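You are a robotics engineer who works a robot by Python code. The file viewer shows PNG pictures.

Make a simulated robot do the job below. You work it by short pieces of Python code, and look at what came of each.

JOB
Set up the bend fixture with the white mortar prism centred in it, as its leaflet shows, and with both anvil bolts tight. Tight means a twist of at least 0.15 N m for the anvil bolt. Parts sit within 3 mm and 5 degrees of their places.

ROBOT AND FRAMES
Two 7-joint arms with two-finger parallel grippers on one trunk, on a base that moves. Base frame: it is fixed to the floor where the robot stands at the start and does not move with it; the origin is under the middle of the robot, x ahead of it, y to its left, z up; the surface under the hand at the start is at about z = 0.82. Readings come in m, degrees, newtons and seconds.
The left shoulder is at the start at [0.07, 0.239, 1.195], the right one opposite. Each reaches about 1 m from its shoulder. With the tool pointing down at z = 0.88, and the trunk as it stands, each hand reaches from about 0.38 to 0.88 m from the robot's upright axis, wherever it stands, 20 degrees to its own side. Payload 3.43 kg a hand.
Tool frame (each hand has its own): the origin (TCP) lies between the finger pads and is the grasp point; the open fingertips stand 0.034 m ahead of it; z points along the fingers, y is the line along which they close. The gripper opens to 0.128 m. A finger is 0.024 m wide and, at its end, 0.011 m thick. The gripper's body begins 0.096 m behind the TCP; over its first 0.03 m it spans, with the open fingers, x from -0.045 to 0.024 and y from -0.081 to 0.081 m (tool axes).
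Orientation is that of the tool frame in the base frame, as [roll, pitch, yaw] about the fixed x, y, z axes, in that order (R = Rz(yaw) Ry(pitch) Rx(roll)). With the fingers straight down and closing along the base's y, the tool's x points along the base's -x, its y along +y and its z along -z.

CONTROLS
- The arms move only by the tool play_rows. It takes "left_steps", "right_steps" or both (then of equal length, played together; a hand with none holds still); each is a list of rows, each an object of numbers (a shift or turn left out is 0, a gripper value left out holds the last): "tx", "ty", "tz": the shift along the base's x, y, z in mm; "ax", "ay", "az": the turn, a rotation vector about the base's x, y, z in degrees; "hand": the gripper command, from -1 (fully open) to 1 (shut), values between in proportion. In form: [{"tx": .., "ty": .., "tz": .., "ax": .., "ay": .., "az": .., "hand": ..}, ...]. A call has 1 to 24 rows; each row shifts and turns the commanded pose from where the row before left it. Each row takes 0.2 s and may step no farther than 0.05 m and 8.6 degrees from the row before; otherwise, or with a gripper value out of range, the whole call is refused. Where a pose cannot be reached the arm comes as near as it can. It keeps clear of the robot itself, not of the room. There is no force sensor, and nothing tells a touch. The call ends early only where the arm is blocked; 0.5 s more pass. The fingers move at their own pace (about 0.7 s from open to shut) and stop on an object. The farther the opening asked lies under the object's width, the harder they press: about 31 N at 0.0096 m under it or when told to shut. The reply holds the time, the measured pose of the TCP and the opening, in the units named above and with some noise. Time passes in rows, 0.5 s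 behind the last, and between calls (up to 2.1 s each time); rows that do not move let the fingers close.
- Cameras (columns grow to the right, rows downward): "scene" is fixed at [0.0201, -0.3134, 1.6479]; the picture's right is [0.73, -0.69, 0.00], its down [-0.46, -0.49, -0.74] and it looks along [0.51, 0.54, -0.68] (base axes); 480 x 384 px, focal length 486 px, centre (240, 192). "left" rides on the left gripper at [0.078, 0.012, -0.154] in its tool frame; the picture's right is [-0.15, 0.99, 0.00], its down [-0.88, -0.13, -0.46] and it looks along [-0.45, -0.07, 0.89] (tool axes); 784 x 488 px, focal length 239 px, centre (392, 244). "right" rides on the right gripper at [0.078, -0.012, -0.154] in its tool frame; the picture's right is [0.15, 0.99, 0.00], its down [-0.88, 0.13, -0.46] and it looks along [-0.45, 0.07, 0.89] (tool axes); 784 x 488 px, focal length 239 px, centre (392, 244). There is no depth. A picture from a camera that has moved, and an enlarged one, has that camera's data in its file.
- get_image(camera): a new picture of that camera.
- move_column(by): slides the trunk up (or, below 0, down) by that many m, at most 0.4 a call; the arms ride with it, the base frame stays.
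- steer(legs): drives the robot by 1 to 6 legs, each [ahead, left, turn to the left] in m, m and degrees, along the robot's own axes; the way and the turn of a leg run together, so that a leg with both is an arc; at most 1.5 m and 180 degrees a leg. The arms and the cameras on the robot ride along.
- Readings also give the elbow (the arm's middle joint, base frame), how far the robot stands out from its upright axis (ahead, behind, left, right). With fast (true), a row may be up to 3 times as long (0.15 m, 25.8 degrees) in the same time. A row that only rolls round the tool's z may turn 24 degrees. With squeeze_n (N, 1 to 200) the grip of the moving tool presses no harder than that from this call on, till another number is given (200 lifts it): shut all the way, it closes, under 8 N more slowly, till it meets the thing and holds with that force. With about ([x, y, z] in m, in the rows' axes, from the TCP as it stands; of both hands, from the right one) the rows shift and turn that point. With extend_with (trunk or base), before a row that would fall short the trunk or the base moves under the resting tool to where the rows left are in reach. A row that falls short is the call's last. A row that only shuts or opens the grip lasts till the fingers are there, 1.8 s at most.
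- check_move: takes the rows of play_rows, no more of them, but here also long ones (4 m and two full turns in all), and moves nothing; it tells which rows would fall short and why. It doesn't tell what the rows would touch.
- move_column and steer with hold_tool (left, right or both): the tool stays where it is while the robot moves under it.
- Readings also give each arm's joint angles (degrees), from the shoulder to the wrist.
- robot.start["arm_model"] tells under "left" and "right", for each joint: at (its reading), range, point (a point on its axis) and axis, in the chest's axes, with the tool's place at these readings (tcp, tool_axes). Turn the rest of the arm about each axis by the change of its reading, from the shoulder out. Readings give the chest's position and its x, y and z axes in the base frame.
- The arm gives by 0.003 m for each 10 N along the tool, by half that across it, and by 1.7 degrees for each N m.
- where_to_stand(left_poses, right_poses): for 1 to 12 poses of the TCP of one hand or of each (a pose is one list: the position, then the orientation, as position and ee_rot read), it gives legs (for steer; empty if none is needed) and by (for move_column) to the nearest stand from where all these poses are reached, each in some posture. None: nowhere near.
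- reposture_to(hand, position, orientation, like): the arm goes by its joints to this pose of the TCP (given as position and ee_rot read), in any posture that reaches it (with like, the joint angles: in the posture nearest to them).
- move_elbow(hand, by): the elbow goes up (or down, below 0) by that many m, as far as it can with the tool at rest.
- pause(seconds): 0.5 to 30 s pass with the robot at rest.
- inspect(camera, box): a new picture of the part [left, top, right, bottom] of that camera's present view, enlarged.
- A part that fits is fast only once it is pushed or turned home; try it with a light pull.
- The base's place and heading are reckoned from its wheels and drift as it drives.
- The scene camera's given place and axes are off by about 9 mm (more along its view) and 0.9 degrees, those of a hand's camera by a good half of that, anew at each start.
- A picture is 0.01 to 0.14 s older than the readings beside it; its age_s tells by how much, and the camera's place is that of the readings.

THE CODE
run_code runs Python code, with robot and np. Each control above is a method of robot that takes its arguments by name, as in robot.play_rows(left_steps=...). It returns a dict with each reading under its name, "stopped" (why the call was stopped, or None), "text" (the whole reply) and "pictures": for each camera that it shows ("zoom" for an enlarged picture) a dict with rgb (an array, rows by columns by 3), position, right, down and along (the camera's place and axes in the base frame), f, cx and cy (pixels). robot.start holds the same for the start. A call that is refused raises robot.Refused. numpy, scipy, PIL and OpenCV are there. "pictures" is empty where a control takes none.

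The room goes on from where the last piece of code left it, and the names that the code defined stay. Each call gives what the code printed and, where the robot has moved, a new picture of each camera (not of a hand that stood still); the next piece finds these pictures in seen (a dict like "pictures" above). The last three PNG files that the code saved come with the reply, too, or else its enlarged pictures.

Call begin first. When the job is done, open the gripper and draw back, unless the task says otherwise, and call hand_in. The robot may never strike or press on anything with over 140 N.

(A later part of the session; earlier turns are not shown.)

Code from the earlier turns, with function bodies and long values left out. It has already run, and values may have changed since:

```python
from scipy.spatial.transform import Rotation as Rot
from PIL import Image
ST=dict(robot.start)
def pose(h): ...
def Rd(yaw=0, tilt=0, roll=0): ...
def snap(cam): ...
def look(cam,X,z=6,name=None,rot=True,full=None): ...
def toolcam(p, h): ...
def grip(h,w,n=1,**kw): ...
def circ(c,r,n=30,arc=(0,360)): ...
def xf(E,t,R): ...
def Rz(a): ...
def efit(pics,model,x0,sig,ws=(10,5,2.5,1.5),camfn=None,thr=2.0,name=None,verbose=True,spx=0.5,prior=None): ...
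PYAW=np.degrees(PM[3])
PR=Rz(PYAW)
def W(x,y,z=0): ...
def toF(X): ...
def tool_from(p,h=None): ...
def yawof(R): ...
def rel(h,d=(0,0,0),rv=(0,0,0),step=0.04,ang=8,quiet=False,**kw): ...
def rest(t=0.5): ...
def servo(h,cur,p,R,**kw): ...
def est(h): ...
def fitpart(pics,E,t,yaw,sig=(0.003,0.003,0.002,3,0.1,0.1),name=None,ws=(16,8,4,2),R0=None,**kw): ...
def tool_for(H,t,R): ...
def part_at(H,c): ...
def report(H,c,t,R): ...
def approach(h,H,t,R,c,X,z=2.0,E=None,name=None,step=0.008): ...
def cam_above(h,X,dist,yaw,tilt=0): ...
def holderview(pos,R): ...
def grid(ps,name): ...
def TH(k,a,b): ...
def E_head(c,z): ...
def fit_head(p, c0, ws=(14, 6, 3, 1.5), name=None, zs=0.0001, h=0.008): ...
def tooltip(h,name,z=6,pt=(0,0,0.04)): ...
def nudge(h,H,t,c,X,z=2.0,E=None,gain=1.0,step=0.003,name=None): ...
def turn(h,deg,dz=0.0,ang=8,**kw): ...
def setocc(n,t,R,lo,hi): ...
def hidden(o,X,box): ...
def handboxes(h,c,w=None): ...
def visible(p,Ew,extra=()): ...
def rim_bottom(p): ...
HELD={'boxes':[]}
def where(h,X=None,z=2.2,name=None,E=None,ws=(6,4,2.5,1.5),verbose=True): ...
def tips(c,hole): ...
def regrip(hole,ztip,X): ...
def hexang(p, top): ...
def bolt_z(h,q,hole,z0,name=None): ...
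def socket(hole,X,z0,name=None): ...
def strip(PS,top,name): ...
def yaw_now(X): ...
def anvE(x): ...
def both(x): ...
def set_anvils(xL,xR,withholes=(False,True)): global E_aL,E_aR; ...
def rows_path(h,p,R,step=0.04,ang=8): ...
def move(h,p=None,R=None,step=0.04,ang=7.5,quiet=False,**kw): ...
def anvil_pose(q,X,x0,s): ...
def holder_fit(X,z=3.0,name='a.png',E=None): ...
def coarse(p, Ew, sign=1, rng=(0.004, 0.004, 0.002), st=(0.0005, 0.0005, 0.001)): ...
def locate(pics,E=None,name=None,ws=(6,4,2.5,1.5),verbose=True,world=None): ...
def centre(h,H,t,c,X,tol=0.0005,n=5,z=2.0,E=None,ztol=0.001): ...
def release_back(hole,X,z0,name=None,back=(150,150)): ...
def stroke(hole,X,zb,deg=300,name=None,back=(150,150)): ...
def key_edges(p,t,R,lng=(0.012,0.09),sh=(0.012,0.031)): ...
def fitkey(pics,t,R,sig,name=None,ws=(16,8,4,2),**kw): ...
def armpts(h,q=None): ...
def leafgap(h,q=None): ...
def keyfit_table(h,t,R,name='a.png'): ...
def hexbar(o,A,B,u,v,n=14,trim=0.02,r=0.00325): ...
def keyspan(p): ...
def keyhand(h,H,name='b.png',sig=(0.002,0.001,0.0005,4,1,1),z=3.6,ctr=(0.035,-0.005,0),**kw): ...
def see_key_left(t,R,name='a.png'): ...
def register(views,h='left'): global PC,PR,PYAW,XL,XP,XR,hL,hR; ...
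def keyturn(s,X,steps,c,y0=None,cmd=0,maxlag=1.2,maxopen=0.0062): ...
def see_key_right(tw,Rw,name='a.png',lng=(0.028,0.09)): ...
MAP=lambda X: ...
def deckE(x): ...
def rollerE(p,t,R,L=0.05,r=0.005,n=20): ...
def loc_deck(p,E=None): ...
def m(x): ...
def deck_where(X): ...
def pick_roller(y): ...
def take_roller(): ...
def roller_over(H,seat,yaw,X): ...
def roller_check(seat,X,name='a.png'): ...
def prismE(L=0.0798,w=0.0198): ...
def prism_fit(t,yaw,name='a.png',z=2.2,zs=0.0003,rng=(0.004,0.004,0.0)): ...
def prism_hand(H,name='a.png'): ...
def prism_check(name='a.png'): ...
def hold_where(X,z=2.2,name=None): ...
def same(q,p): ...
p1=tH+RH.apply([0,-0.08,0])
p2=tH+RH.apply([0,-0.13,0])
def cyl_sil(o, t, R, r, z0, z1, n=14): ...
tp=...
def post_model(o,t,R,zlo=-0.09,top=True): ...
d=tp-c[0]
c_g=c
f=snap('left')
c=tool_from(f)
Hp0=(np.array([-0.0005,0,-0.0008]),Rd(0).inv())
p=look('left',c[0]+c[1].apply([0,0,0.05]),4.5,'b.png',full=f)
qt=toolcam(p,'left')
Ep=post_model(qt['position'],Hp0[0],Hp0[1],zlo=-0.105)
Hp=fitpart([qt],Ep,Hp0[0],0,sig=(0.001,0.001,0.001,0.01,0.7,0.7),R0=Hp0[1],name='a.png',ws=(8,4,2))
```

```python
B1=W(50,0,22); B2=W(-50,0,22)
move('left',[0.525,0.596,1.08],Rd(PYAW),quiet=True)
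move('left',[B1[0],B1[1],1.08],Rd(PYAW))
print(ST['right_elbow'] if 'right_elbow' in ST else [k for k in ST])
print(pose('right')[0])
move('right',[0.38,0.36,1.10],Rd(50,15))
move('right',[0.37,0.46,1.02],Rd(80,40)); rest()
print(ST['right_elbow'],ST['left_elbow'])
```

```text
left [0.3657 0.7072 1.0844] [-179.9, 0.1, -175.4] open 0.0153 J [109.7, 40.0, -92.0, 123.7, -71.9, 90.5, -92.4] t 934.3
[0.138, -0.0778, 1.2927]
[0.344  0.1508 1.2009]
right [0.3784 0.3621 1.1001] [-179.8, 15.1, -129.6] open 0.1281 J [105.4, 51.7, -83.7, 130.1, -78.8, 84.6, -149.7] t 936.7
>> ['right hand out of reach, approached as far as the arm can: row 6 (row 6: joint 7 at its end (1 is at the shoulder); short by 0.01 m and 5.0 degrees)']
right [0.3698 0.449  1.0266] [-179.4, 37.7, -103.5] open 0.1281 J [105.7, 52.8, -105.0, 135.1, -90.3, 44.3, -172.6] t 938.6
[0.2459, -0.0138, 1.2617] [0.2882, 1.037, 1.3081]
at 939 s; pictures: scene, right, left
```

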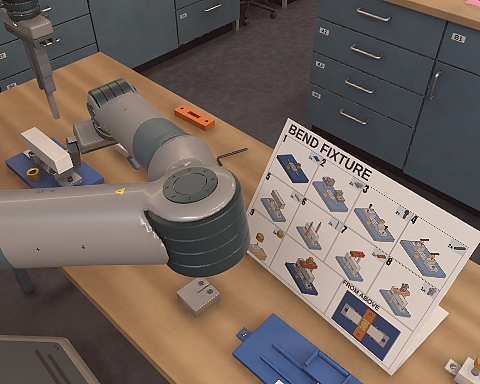

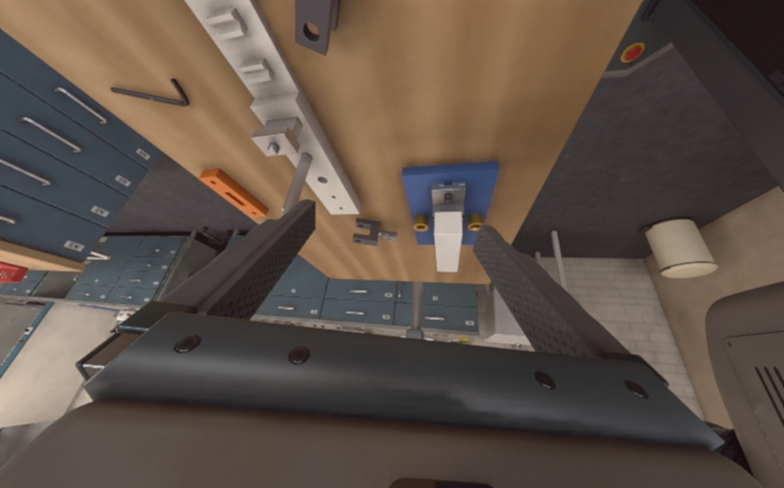

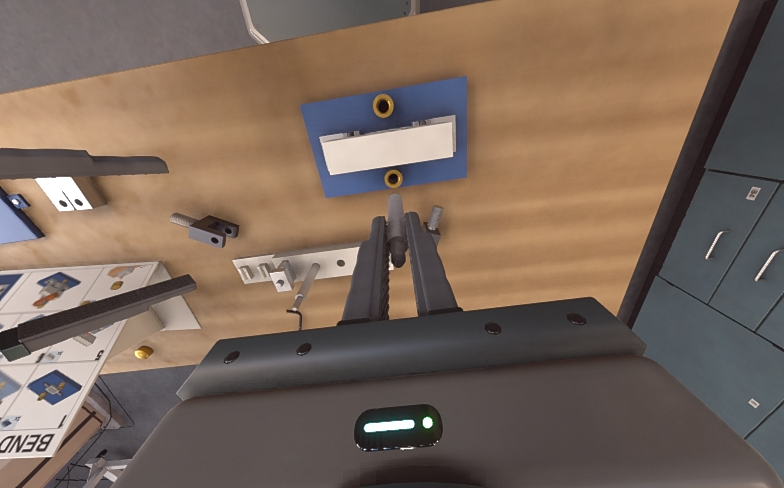

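```python
HELD['boxes']=[(Hp[0],Hp[1],(-0.009,-0.009,-0.116),(0.009,0.009,0.027))]
c,q=where('left',W(20,0,10),2.2)
servo('left',c,[B1[0],B1[1],1.02],Rd(PYAW),step=0.03); rest()
c,q=where('left',W(20,0,10),2.0); print(toF(c[0]))
servo('left',c,[B1[0],B1[1],B1[2]+0.114+0.015],Rd(PYAW),step=0.01); rest()
c,q=where('left',W(20,0,10),2.0,name='a.png'); print(toF(c[0]))
pl=same(q,look('left',B1+[0,0,0.02],6,'b.png'))
pr=look('right',B1+[0,0,0.04],6,'c.png')
```

```text
efit n 251 good 242 of 251
  cam shift [ 0.24  0.17 -0.31] [-0.01 -0.    0.03] sd [0.4  0.38 0.19]
left [0.3682 0.7067 1.0182] [-179.9, 0.1, -175.4] open 0.0153 J [103.7, 40.1, -95.9, 126.3, -80.2, 86.2, -90.6] t 940.9
  efit n 225 good 222 of 225
  cam shift [ 1.01 -0.69 -0.94] [-0.07 -0.   -0.06] sd [0.33 0.31 0.16]
[ 50.5685  -1.0851 178.9204]
left [0.3669 0.7068 0.9915] [-180.0, 0.0, -175.9] open 0.0153 J [100.8, 40.0, -97.2, 127.0, -83.8, 84.9, -90.4] t 942.6
  efit n 212 good 204 of 212
  cam shift [-0.08  0.53  0.43] [-0.05  0.02 -0.05] sd [0.3  0.28 0.15]
[ 49.8377  -0.2558 150.5717]
at 943 s; pictures: scene, left, a.png, b.png, c.png
```

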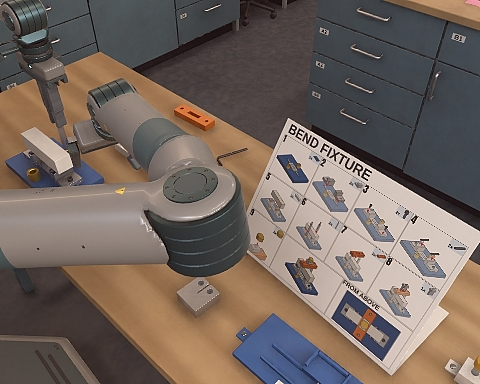

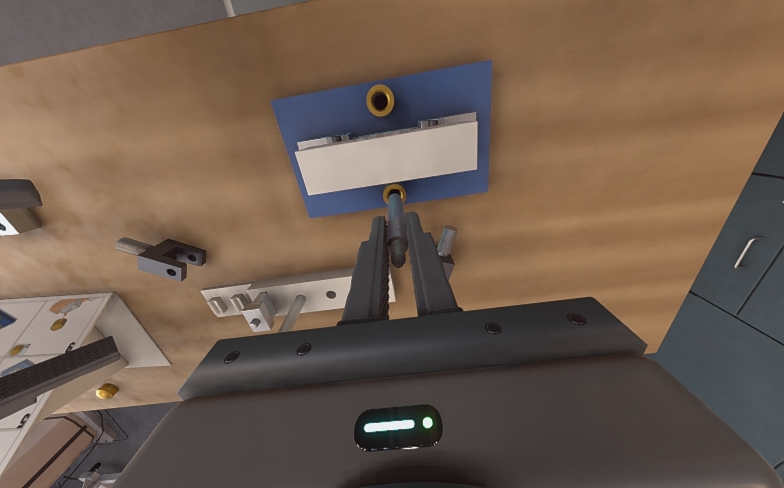

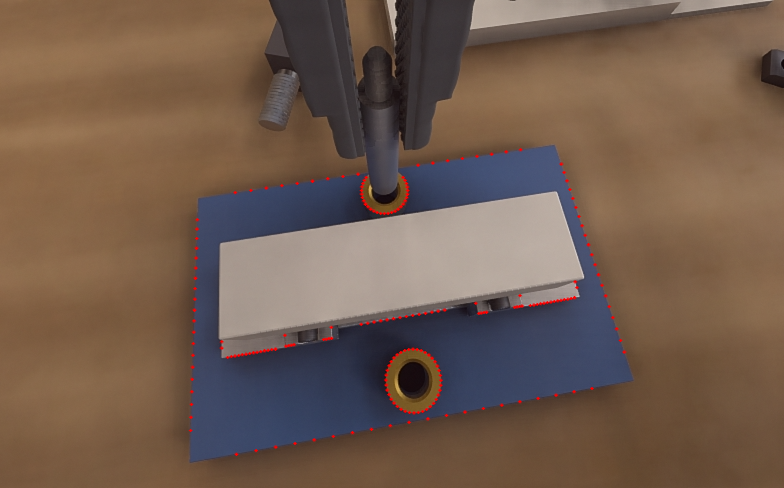

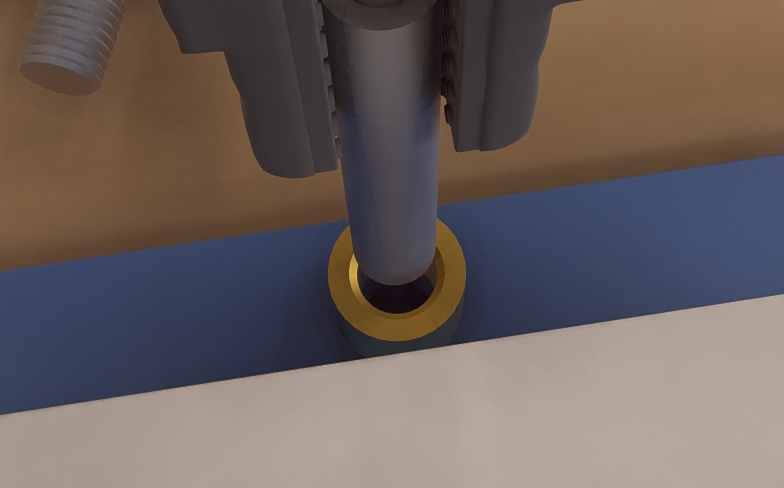

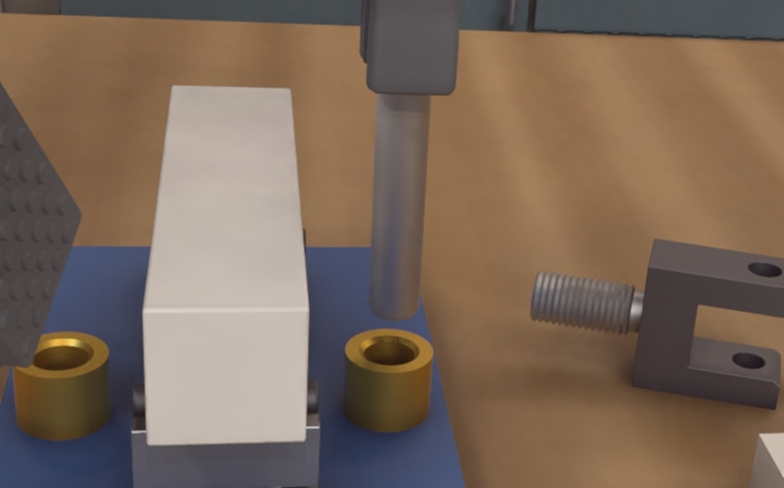

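```python
def both_views(Xl,Xr,zl=4,zr=5,Xw=None):
    c,q=where('left',W(0,0,10) if Xw is None else Xw,2.0,verbose=False); pl=same(q,look('left',Xl,zl))
    cr,qr=where('right',W(0,0,30),4,name='r.png',verbose=False); pr=same(qr,look('right',Xr,zr))
    return c,pl,pr
def post_fit(c,pl,pr,H,L=0.114,name='a.png',fixL=False,zmin=None):
    t0,R0=part_at(H,c)
    Rf=lambda x:Rot.from_rotvec([x[3],x[4],0],degrees=True)*R0
    def model(x):
        out=[]
        for p in(pl,pr):
            o=p['position']; Lx=x[5]; zl=-Lx+0.003 if zmin is None else zmin
            if p is pl:
                E=post_model(o,t0,R0,zlo=zl); 
            else:
                E,_=cyl_sil(o,t0,R0,0.008,zl,-0.042,30)
            a=cyl_sil(o,t0,R0,0.008,0,1)[1]
            if zmin is None: E=np.vstack([E,circ((0,0,-Lx),0.008,16,(a-65,a+65))])
            out.append(xf(E,x[:3],Rf(x)))
        return out
    x,sd=efit([pl,pr],model,np.r_[t0,0,0,L],(0.001,0.001,0.001,1,1,1e-6 if fixL else 0.003),ws=(8,4,2),name=name)
    R=Rf(x); ax=PR.inv().apply(R.apply([0,0,1])); bot=x[:3]+R.apply([0,0,-x[5]])
    print('  shoulder',np.round(toF(x[:3]),2),'bottom',np.round(toF(bot),2),'lean',np.round(np.degrees(ax[:2]),2),'L',round(x[5]*1000,2),'sd',np.round(sd*[1e3,1e3,1e3,1,1,1e3],2))
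    Hn=(c[1].inv().apply(x[:3]-c[0]),c[1].inv()*R); print('  H',np.round(Hn[0]*1000,2),np.round(np.degrees(Hn[1].apply([0,0,1])[:2]),2))
    return Hn,x[5]
c,pl,pr=both_views(B1+[0,0,0.08],B1+[0,0,0.05])
Hp,Lp=post_fit(c,pl,pr,Hp)
Image.open('r.png').save('r2.png')
```

```text
efit n 203 good 143 of 210
  shoulder [ 49.73  -0.08 151.21] bottom [50.76  0.04 37.63] lean [-0.52 -0.06] L 113.58 sd [0.13 0.02 0.28 0.03 0.09 0.33]
  H [ 0.11  0.16 -0.64] [0.43 0.01]
at 943 s; pictures: r.png, a.png, r2.png
```

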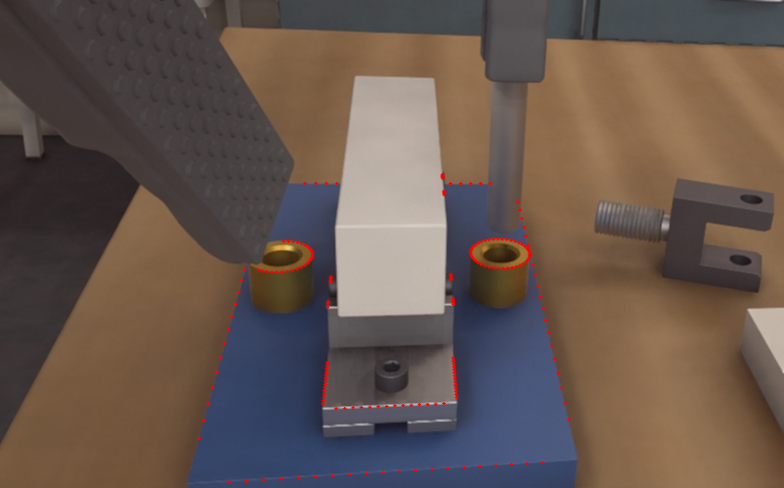

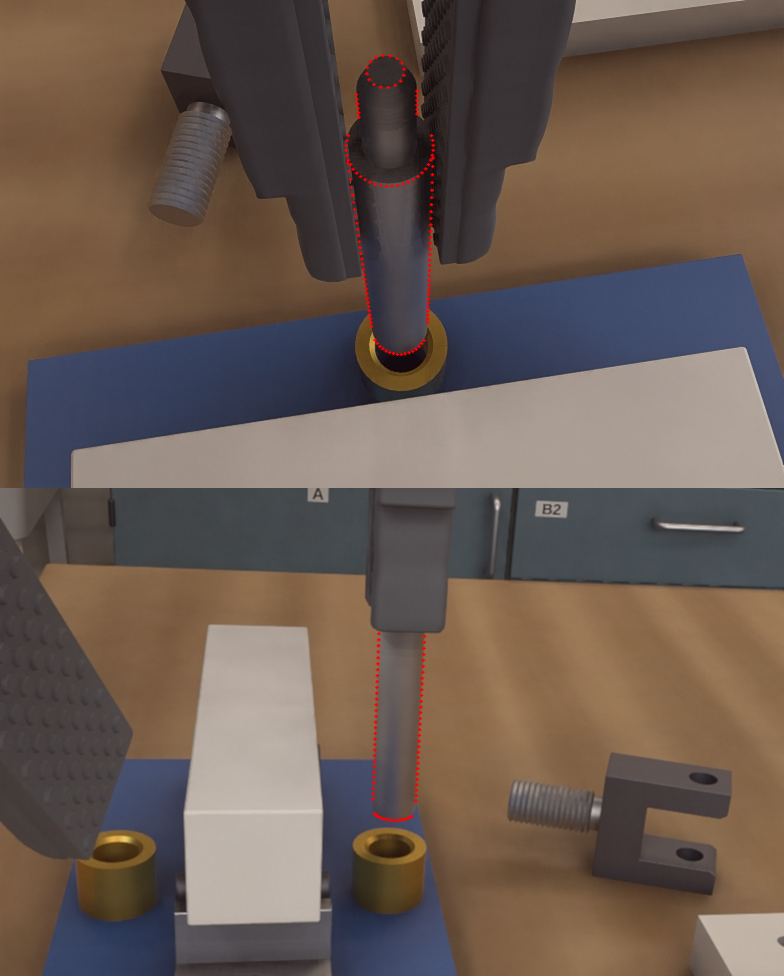

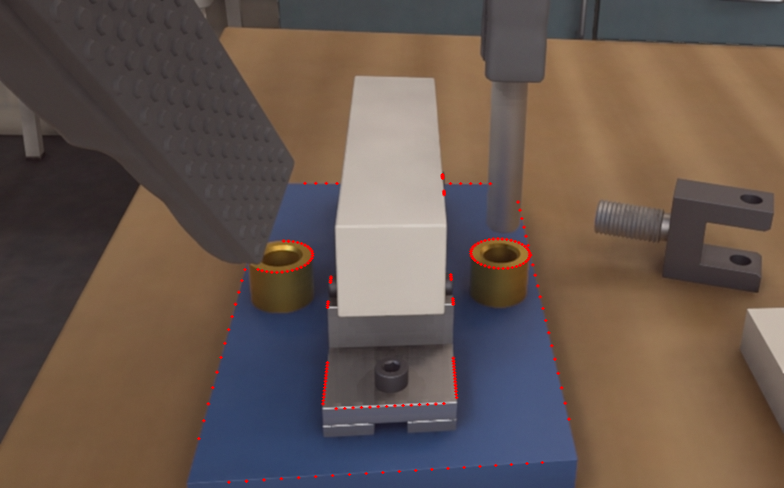

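```python
Lp=0.114
def Hbot(H): return (H[0]+H[1].apply([0,0,-Lp]),H[1])
Hb=Hbot(Hp); Xw=W(10,0,10)
Rup=Rz(yawof(c[1]))
c,q=approach('left',Hb,B1+[0,0,0.004],Rz(PYAW),c,Xw,step=0.005); report(Hb,c,B1,Rz(PYAW))
c=centre('left',Hb,B1+[0,0,0.002],c,Xw,tol=0.0004); report(Hb,c,B1,Rz(PYAW))
c,pl,pr=both_views(B1+[0,0,0.07],B1+[0,0,0.04])
_H,_L=post_fit(c,pl,pr,Hp,fixL=True)
```

```text
efit n 212 good 209 of 212
  cam shift [ 0.66  0.48 -0.02] [-0.02 -0.   -0.03] sd [0.28 0.26 0.14]
  asked [  0.27   0.08 -11.21] got [ -0.07   0.09 -11.72]
  off (fixture mm) [-0.13 -0.59  3.49] rot [-0.3  -0.11 -0.2 ]
  now [-0.44  0.54 -0.95]
  now [ 0.4  -1.51  0.36]
  now [-0.23  0.91  0.55]
  now [ 0.07 -0.04 -0.93]
  off (fixture mm) [ 0.07 -0.04  1.07] rot [-0.31  0.01 -0.23]
  efit n 200 good 130 of 210
  shoulder [ 50.84   0.5  135.4 ] bottom [49.63 -0.   21.41] lean [0.61 0.25] L 114.0 sd [0.07 0.02 0.12 0.02 0.04 0.  ]
  H [-0.64  0.09  1.01] [-0.17 -0.05]
at 950 s; pictures: scene, left, r.png, a.png
```

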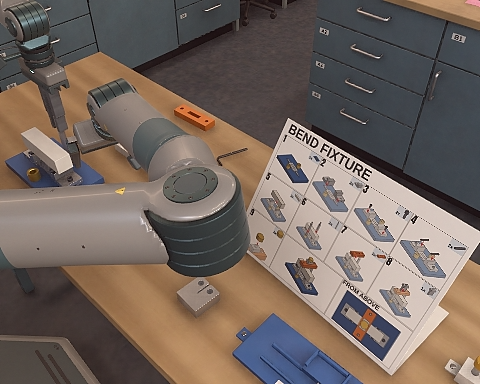

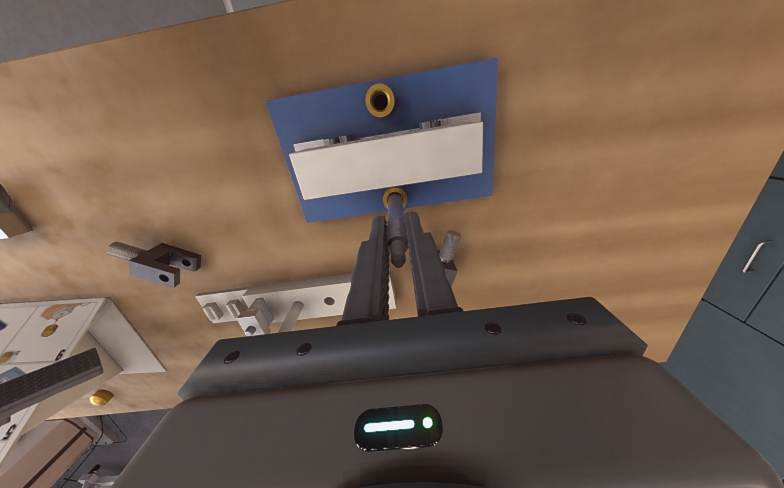

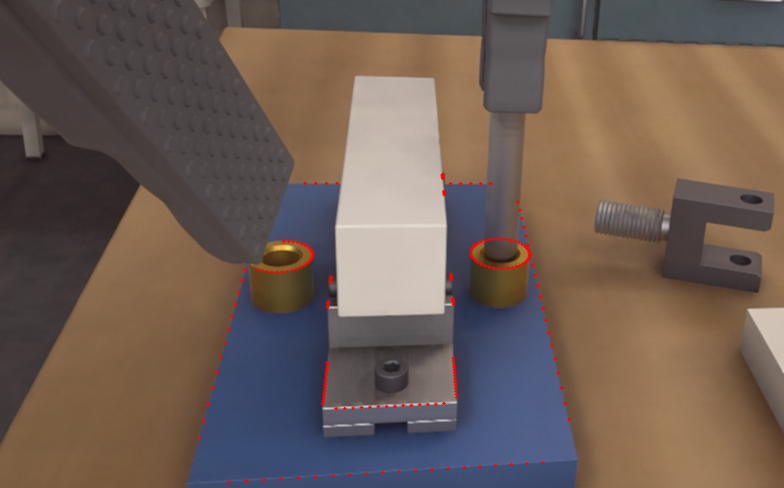

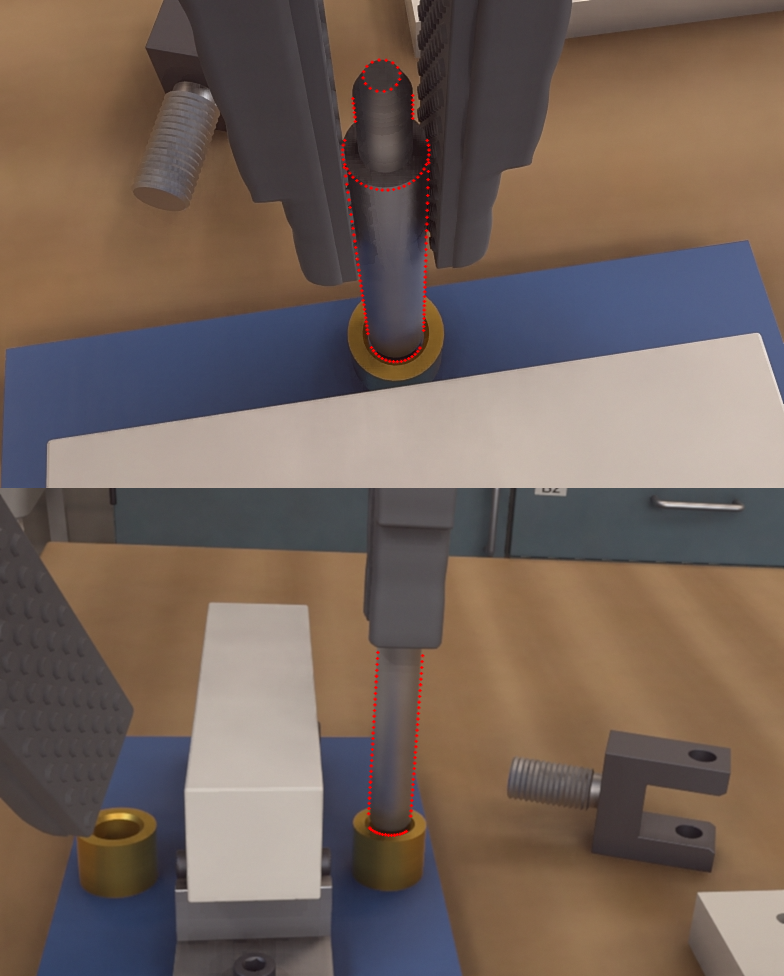

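```python
def sink(H,t,c,X,dz,n,z=2.0,stop=0.0015):
    for k in range(n):
        p0=part_at(H,c)[0]; d=(np.array(t)-p0)*0.5; d[2]=-dz
        if np.linalg.norm(d[:2])<0.0002: d[:2]=0
        rel('left',d,step=0.003,quiet=True); rest(); c,q=where('left',X,z,verbose=False)
        p=part_at(H,c)[0]; print('  at',np.round(PR.inv().apply(p-t)*1000,2),'went',round((p0[2]-p[2])*1000,2),'lean',np.round(np.degrees(PR.inv().apply(part_at(H,c)[1].apply([0,0,1]))[:2]),2))
        if p0[2]-p[2]<dz-stop: print('  short'); break
    return c
c=sink(Hb,B1,c,Xw,0.003,4)
c,pl,pr=both_views(B1+[0,0,0.07],B1+[0,0,0.04])
_H,_L=post_fit(c,pl,pr,Hp,fixL=True,zmin=-0.095)
```

```text
at [-0.09 -0.9  -1.62] went 2.67 lean [-0.12  0.31]
  at [-0.01 -0.29 -5.49] went 3.87 lean [-0.07  0.28]
  at [ 0.24  0.05 -6.83] went 1.34 lean [-0.12  0.29]
  short
  efit n 175 good 126 of 178
  shoulder [ 50.29   0.61 128.55] bottom [50.02  0.09 14.55] lean [0.14 0.26] L 114.0 sd [0.16 0.02 0.36 0.03 0.13 0.  ]
  H [-0.2   0.14  0.  ] [ 0.16 -0.02]
at 953 s; pictures: scene, left, r.png, a.png
```

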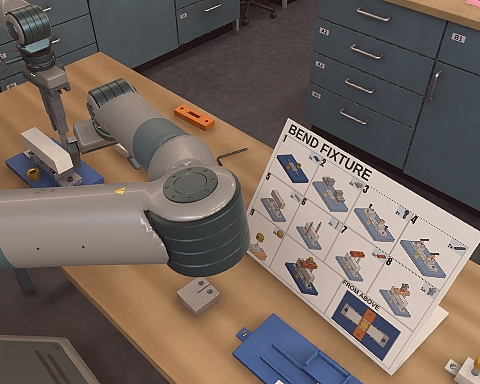

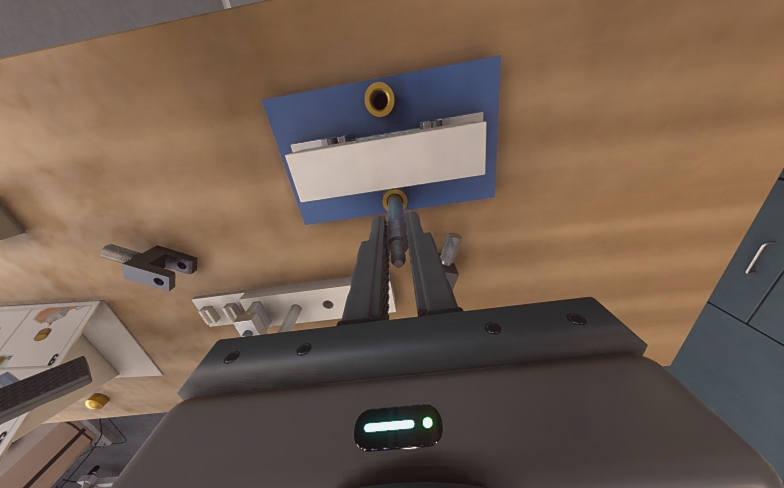

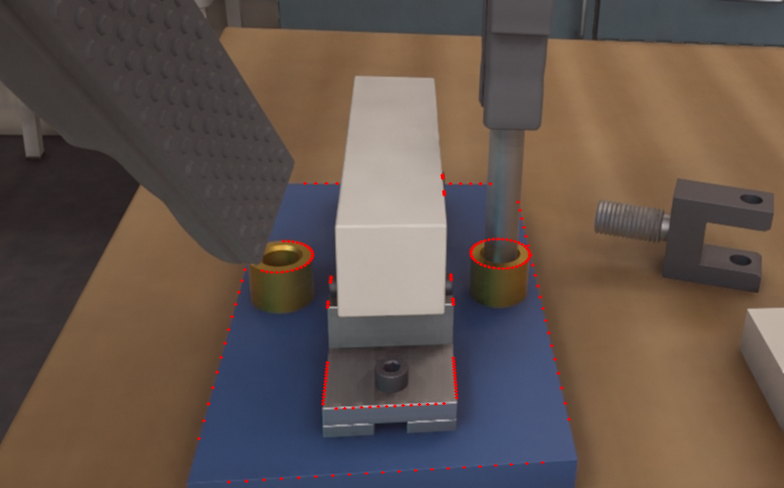

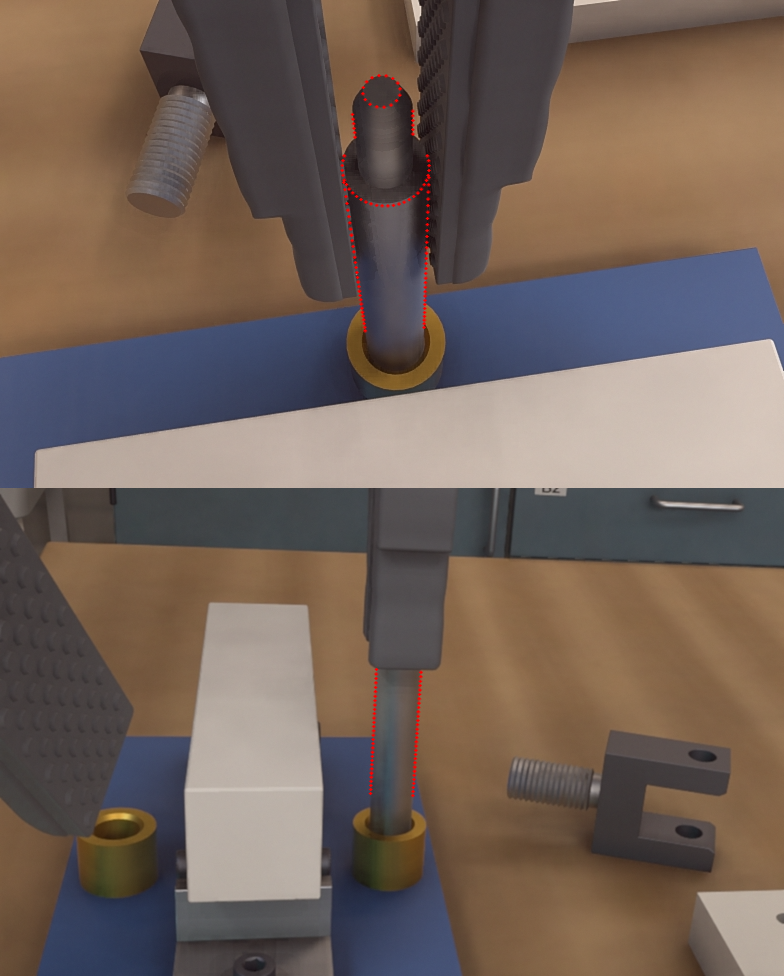

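```python
c=sink(Hb,B1,c,Xw,0.003,4,stop=0.002)
c,pl,pr=both_views(B1+[0,0,0.07],B1+[0,0,0.04])
_H,_L=post_fit(c,pl,pr,Hp,fixL=True,zmin=-0.085)
```

```text
at [  0.22   0.05 -10.27] went 3.46 lean [0.06 0.47]
  at [  0.21   0.01 -12.64] went 2.37 lean [0.18 0.38]
  at [ -0.17   0.07 -16.08] went 3.45 lean [-0.04  0.21]
  at [ -0.17   0.03 -18.26] went 2.18 lean [-0.01  0.4 ]
  efit n 174 good 121 of 178
  shoulder [ 49.91   0.79 117.53] bottom [49.58 -0.    3.53] lean [0.17 0.4 ] L 114.0 sd [0.17 0.02 0.39 0.03 0.15 0.  ]
  H [-0.    0.16 -0.44] [0.25 0.02]
at 958 s; pictures: scene, left, r.png, a.png
```

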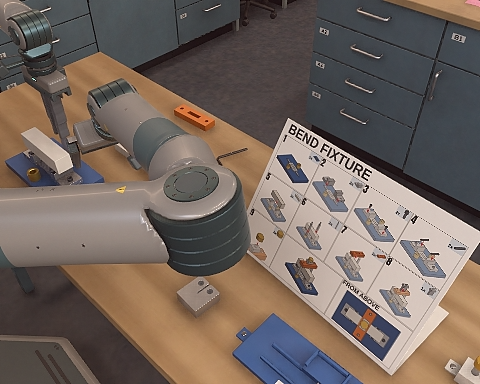

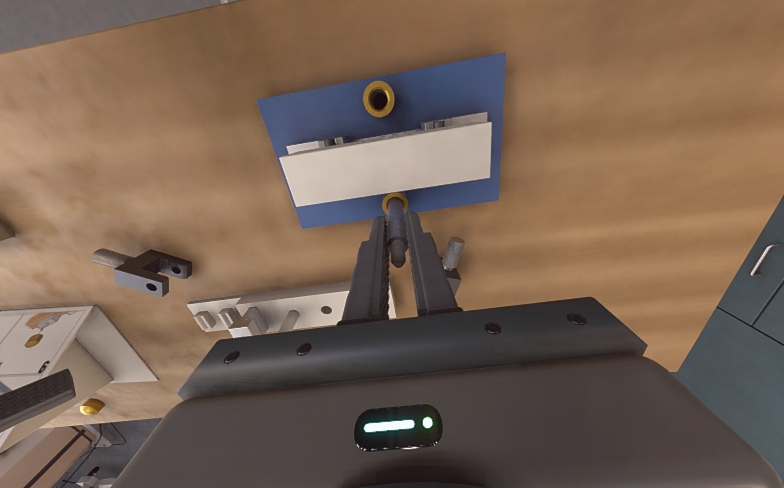

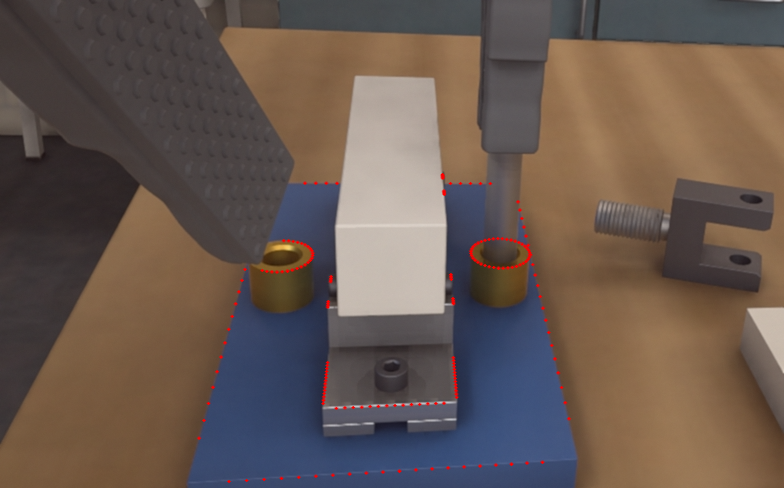

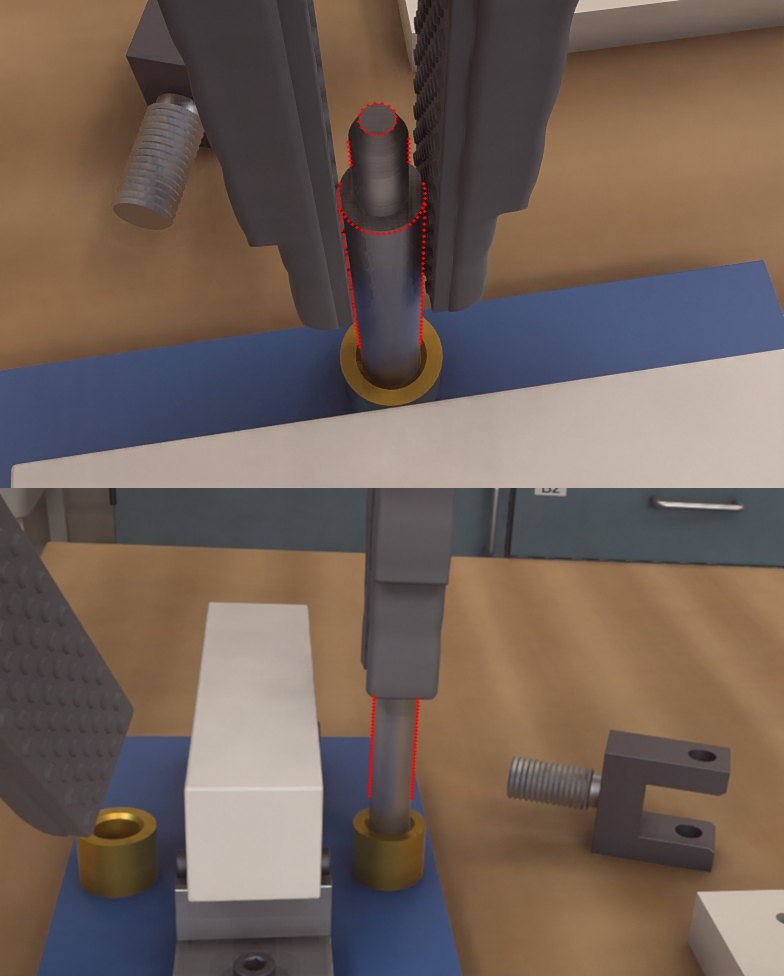

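```python
c=sink(Hb,B1,c,Xw,0.0025,3,stop=0.0018)
c,pl,pr=both_views(B1+[0,0,0.07],B1+[0,0,0.04])
_H,_L=post_fit(c,pl,pr,Hp,fixL=True,zmin=-0.08)
```

```text
at [ -0.19  -0.01 -21.51] went 3.24 lean [0.03 0.51]
  at [ -0.17   0.03 -23.65] went 2.13 lean [-0.16  0.38]
  at [ -0.21   0.11 -26.98] went 3.34 lean [-0.07  0.17]
  efit n 175 good 121 of 178
  shoulder [ 49.77   0.43 108.69] bottom [49.61  0.09 -5.31] lean [0.08 0.17] L 114.0 sd [0.18 0.02 0.41 0.03 0.16 0.  ]
  H [-0.03  0.17 -0.33] [0.27 0.01]
at 961 s; pictures: scene, left, r.png, a.png
```

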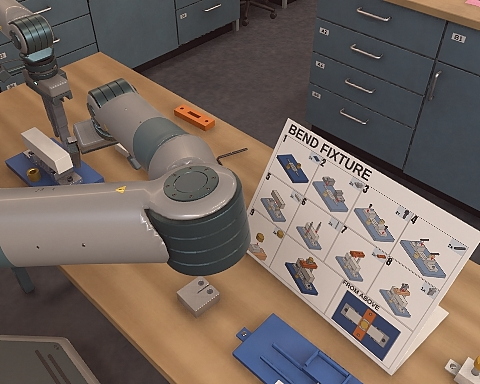

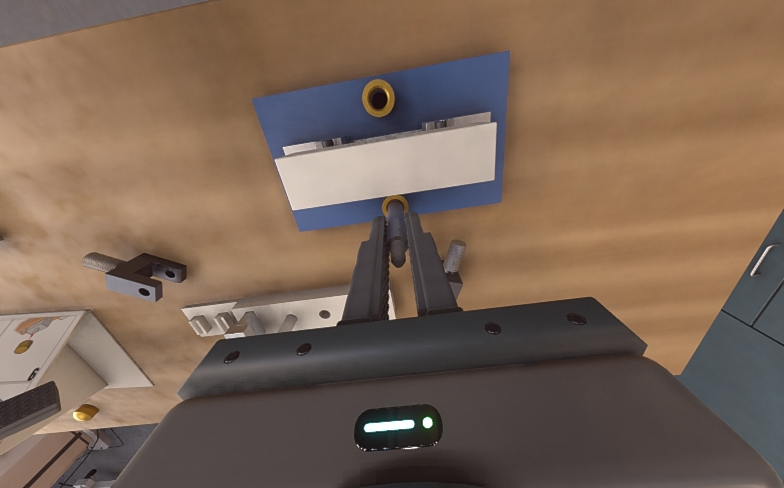

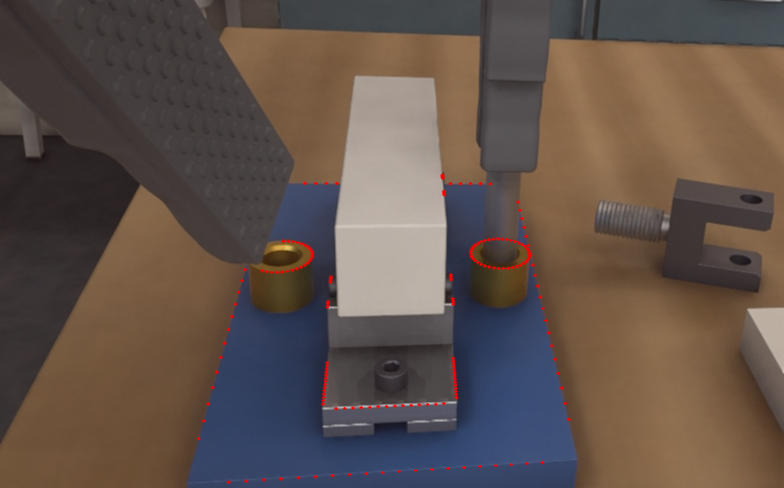

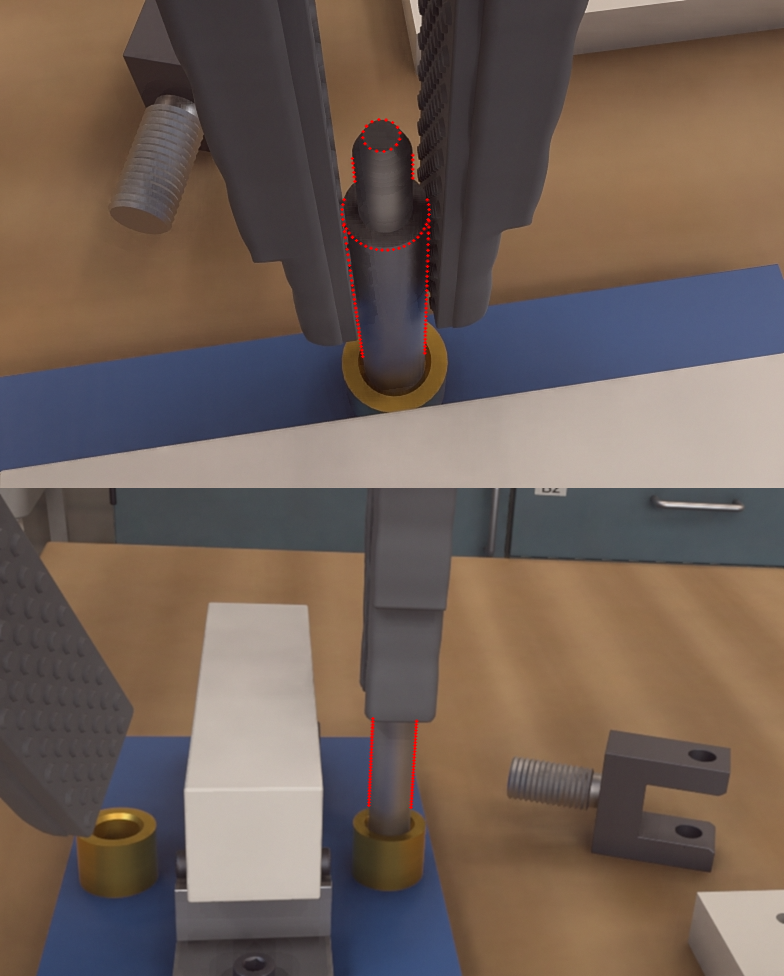

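```python
c=sink(Hb,B1,c,Xw,0.0025,4,stop=0.0017)
c,pl,pr=both_views(B1+[0,0,0.06],B1+[0,0,0.04])
_H,_L=post_fit(c,pl,pr,Hp,fixL=True,zmin=-0.07)
```

```text
at [ -0.23   0.07 -29.31] went 2.31 lean [0.04 0.08]
  at [ -0.23  -0.16 -31.53] went 2.22 lean [0.02 0.12]
  at [ -0.23  -0.2  -34.98] went 3.45 lean [-0.02  0.02]
  at [ -0.2   -0.21 -36.31] went 1.33 lean [-0.06 -0.05]
  efit n 175 good 114 of 178
  shoulder [49.68 -0.31 99.69] bottom [ 49.75  -0.14 -14.31] lean [-0.04 -0.09] L 114.0 sd [0.19 0.02 0.46 0.04 0.19 0.  ]
  H [ 0.1   0.17 -0.66] [ 0.41 -0.03]
at 965 s; pictures: scene, left, r.png, a.png
```

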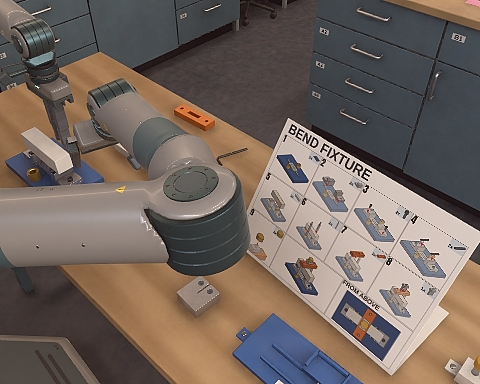

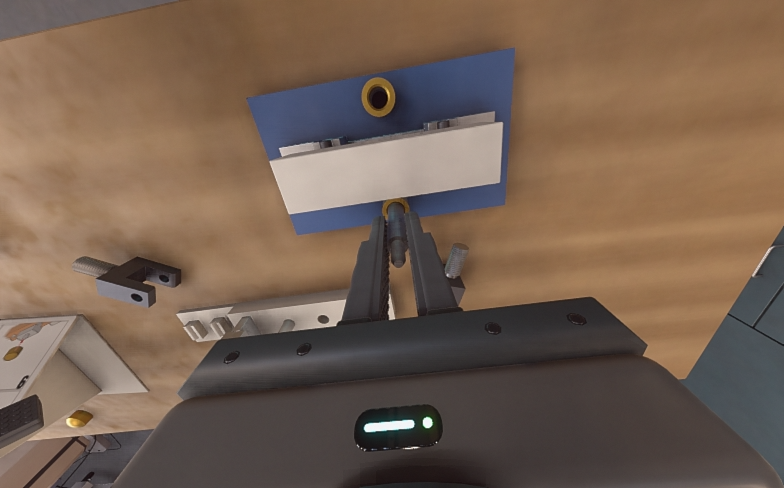

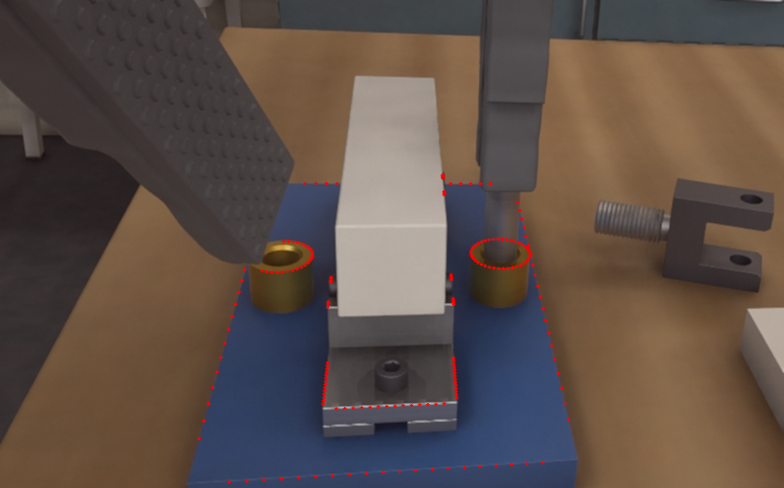

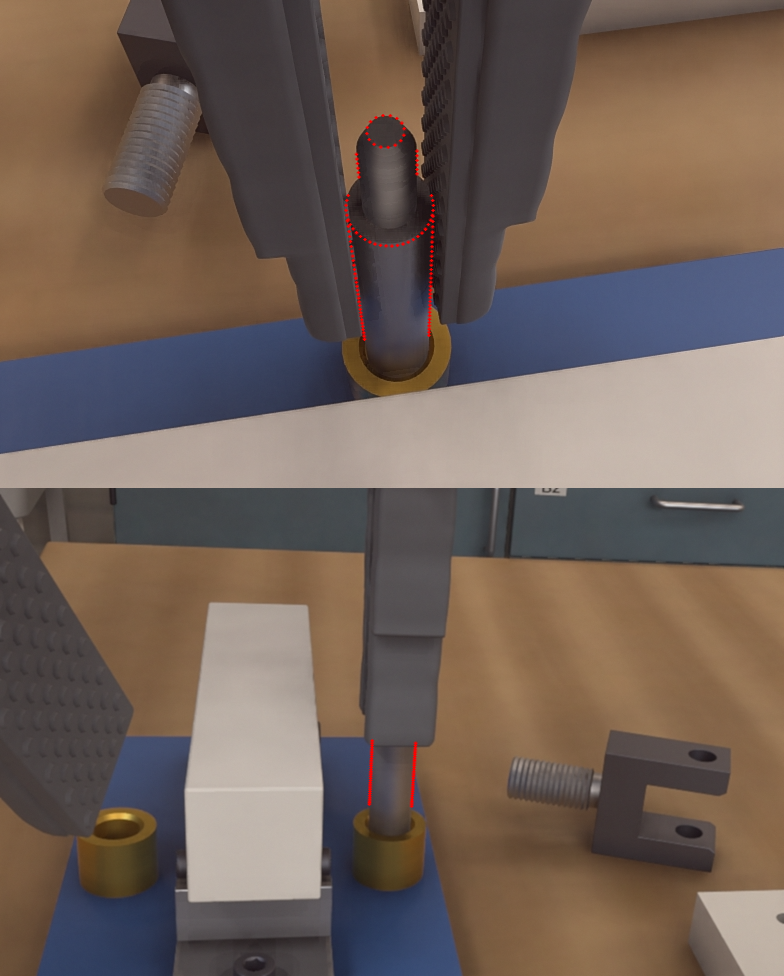

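```python
c=sink(Hb,B1,c,Xw,0.002,1,stop=0.0017)
print(pose('left')[0])
```

```text
at [ -0.23  -0.2  -36.46] went 0.13 lean [ 0.14 -0.03]
  short
[0.3677 0.7065 0.939 ]
at 966 s; pictures: scene, 2137_zoom.png
```

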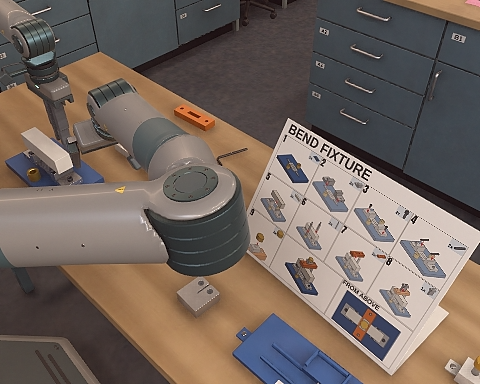

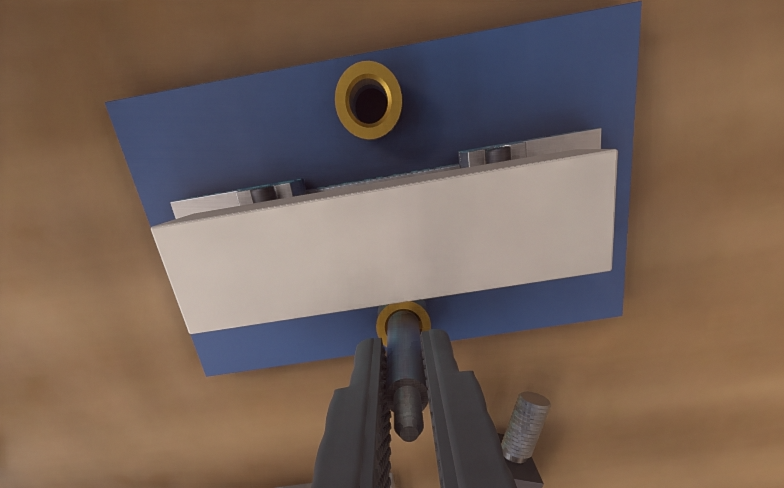

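```python
rel('left',[0,0,0.0015],quiet=True); rest()
print(grip('left',0.022,2)); print(grip('left',0.034,2))
rel('left',[0,0,0.03],step=0.008,quiet=True); rel('left',[0,0,0.06],step=0.02); rest()
HELD['boxes']=[]
def post_world(pics,t0,name='a.png',zlo=-0.07):
    Rf=lambda x:Rot.from_rotvec([x[3],x[4],0],degrees=True)
    model=lambda x:[visible(p,xf(post_model(p['position'],t0,Rz(0),zlo=zlo),x[:3],Rf(x))) for p in pics] if False else [xf(post_model(p['position'],t0,Rz(0),zlo=zlo),x[:3],Rf(x)) for p in pics]
    x,sd=efit(pics,model,np.r_[t0,0,0],(0.001,0.001,0.002,1,1),ws=(8,4,2),name=name)
    ax=PR.inv().apply(Rf(x).apply([0,0,1]))
    print('  shoulder',np.round(toF(x[:3]),2),'lean',np.round(np.degrees(ax[:2]),2),'sd',np.round(sd*[1e3,1e3,1e3,1,1],2)); return x[:3],Rf(x)
c,pl,pr=both_views(B1+[0,0,0.06],B1+[0,0,0.05],zl=5,zr=4)
S1=post_world([pl,pr],W(50,0,100))
```

```text
0.0221
0.0345
left [0.3667 0.7069 1.0274] [-179.9, -0.8, -176.0] open 0.0345 J [103.9, 40.2, -94.7, 125.5, -78.3, 87.2, -92.0] t 971.3
  efit n 233 good 191 of 236
  shoulder [ 49.76  -0.15 100.01] lean [0.01 0.04] sd [0.04 0.02 0.08 0.04 0.07]
at 972 s; pictures: scene, left, r.png, a.png
```

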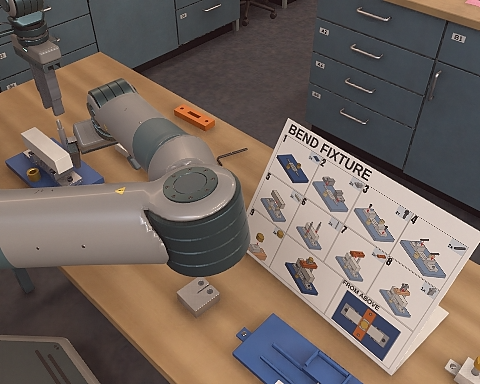

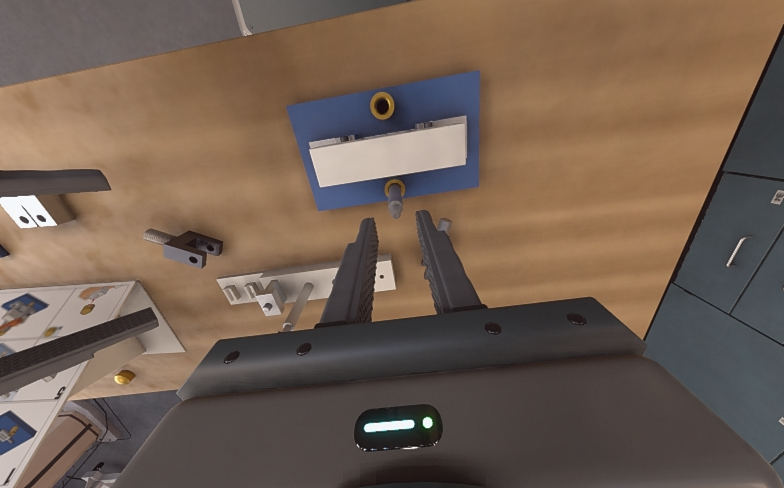

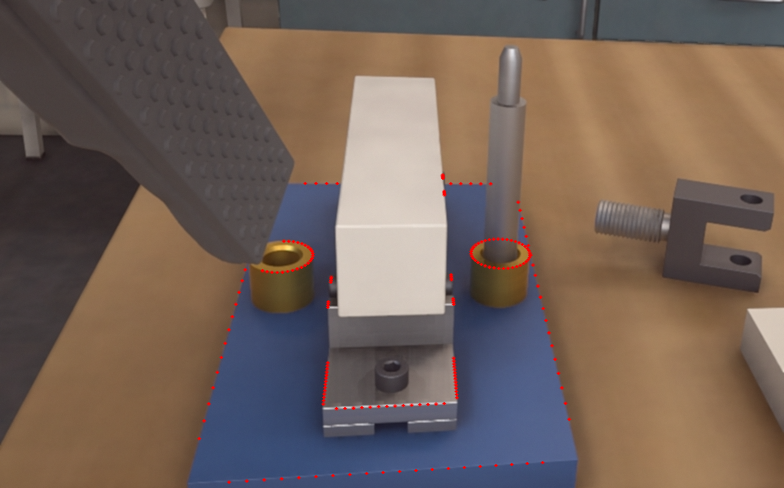

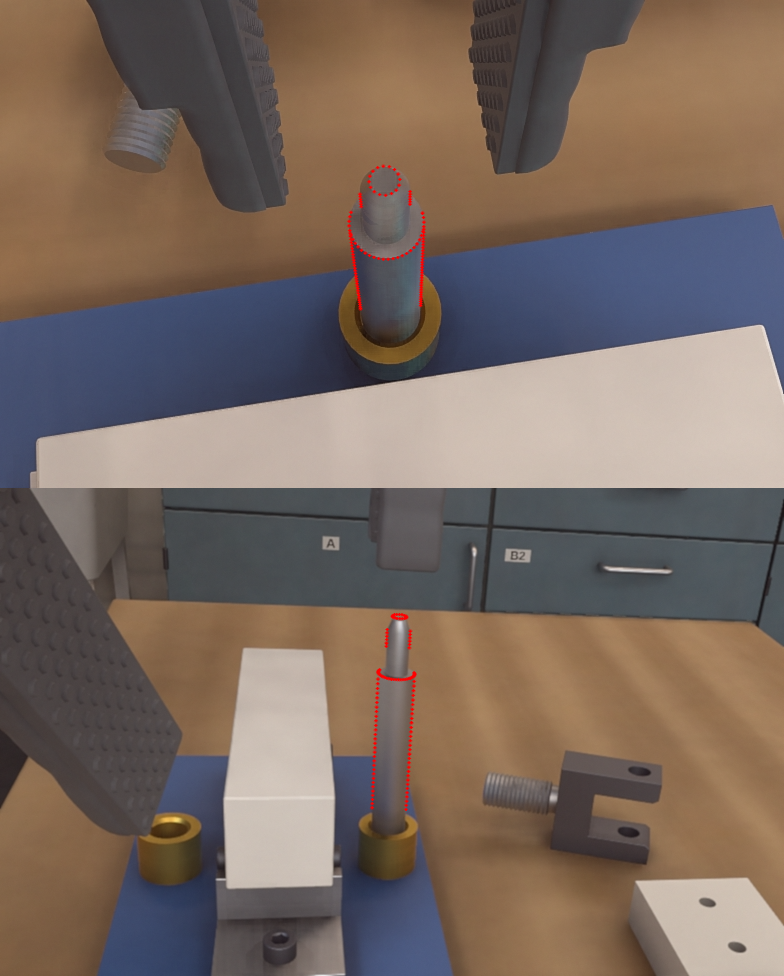

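```python
setocc('post1',W(50,0,0),PR,(-0.009,-0.009,0.022),(0.009,0.009,0.127))
move('right',[0.32,0.43,1.04],Rd(70,35))
move('left',[B1[0]+0.05,B1[1]-0.03,1.04],Rd(PYAW),quiet=True)
move('left',[p2[0],p2[1],1.02],Rd(PYAW)); rest()
c,q=hold_where(p2,name='a.png'); print(c[0])
t0=p2+[0,0,0.094]
pz=same(q,look('left',p2+[0,0,0.07],5))
tp,Rp=fitpart([pz],post_model(pz['position'],t0,Rz(0)),t0,0,sig=(0.001,0.001,0.0003,0.01,0.5,0.5),name='b.png',ws=(8,4,2))
print((tp-t0)*1000)
```

```text
right [0.3243 0.4304 1.0398] [179.7, 35.1, -110.4] open 0.1281 J [109.0, 56.2, -103.7, 144.4, -95.0, 49.6, -157.3] t 972.8
left [0.5313 0.5438 1.0196] [179.9, 0.1, -175.5] open 0.0345 J [99.8, 12.6, -95.5, 84.2, -80.5, 87.7, -105.2] t 975.4
  efit n 200 good 173 of 204
  cam shift [ 0.02 -0.33  0.6 ] [-0.    0.02 -0.01] sd [0.37 0.41 0.26]
[0.53   0.5432 1.0184]
  efit n 116 good 104 of 118
  part [0.5291 0.5435 0.9368] ypr [-0.   -0.54  0.03] sd [0.09 0.02 0.28] [0.01 0.04 0.17]
[ 0.2669 -0.3289  0.0047]
at 976 s; pictures: scene, right, left, a.png, b.png
```

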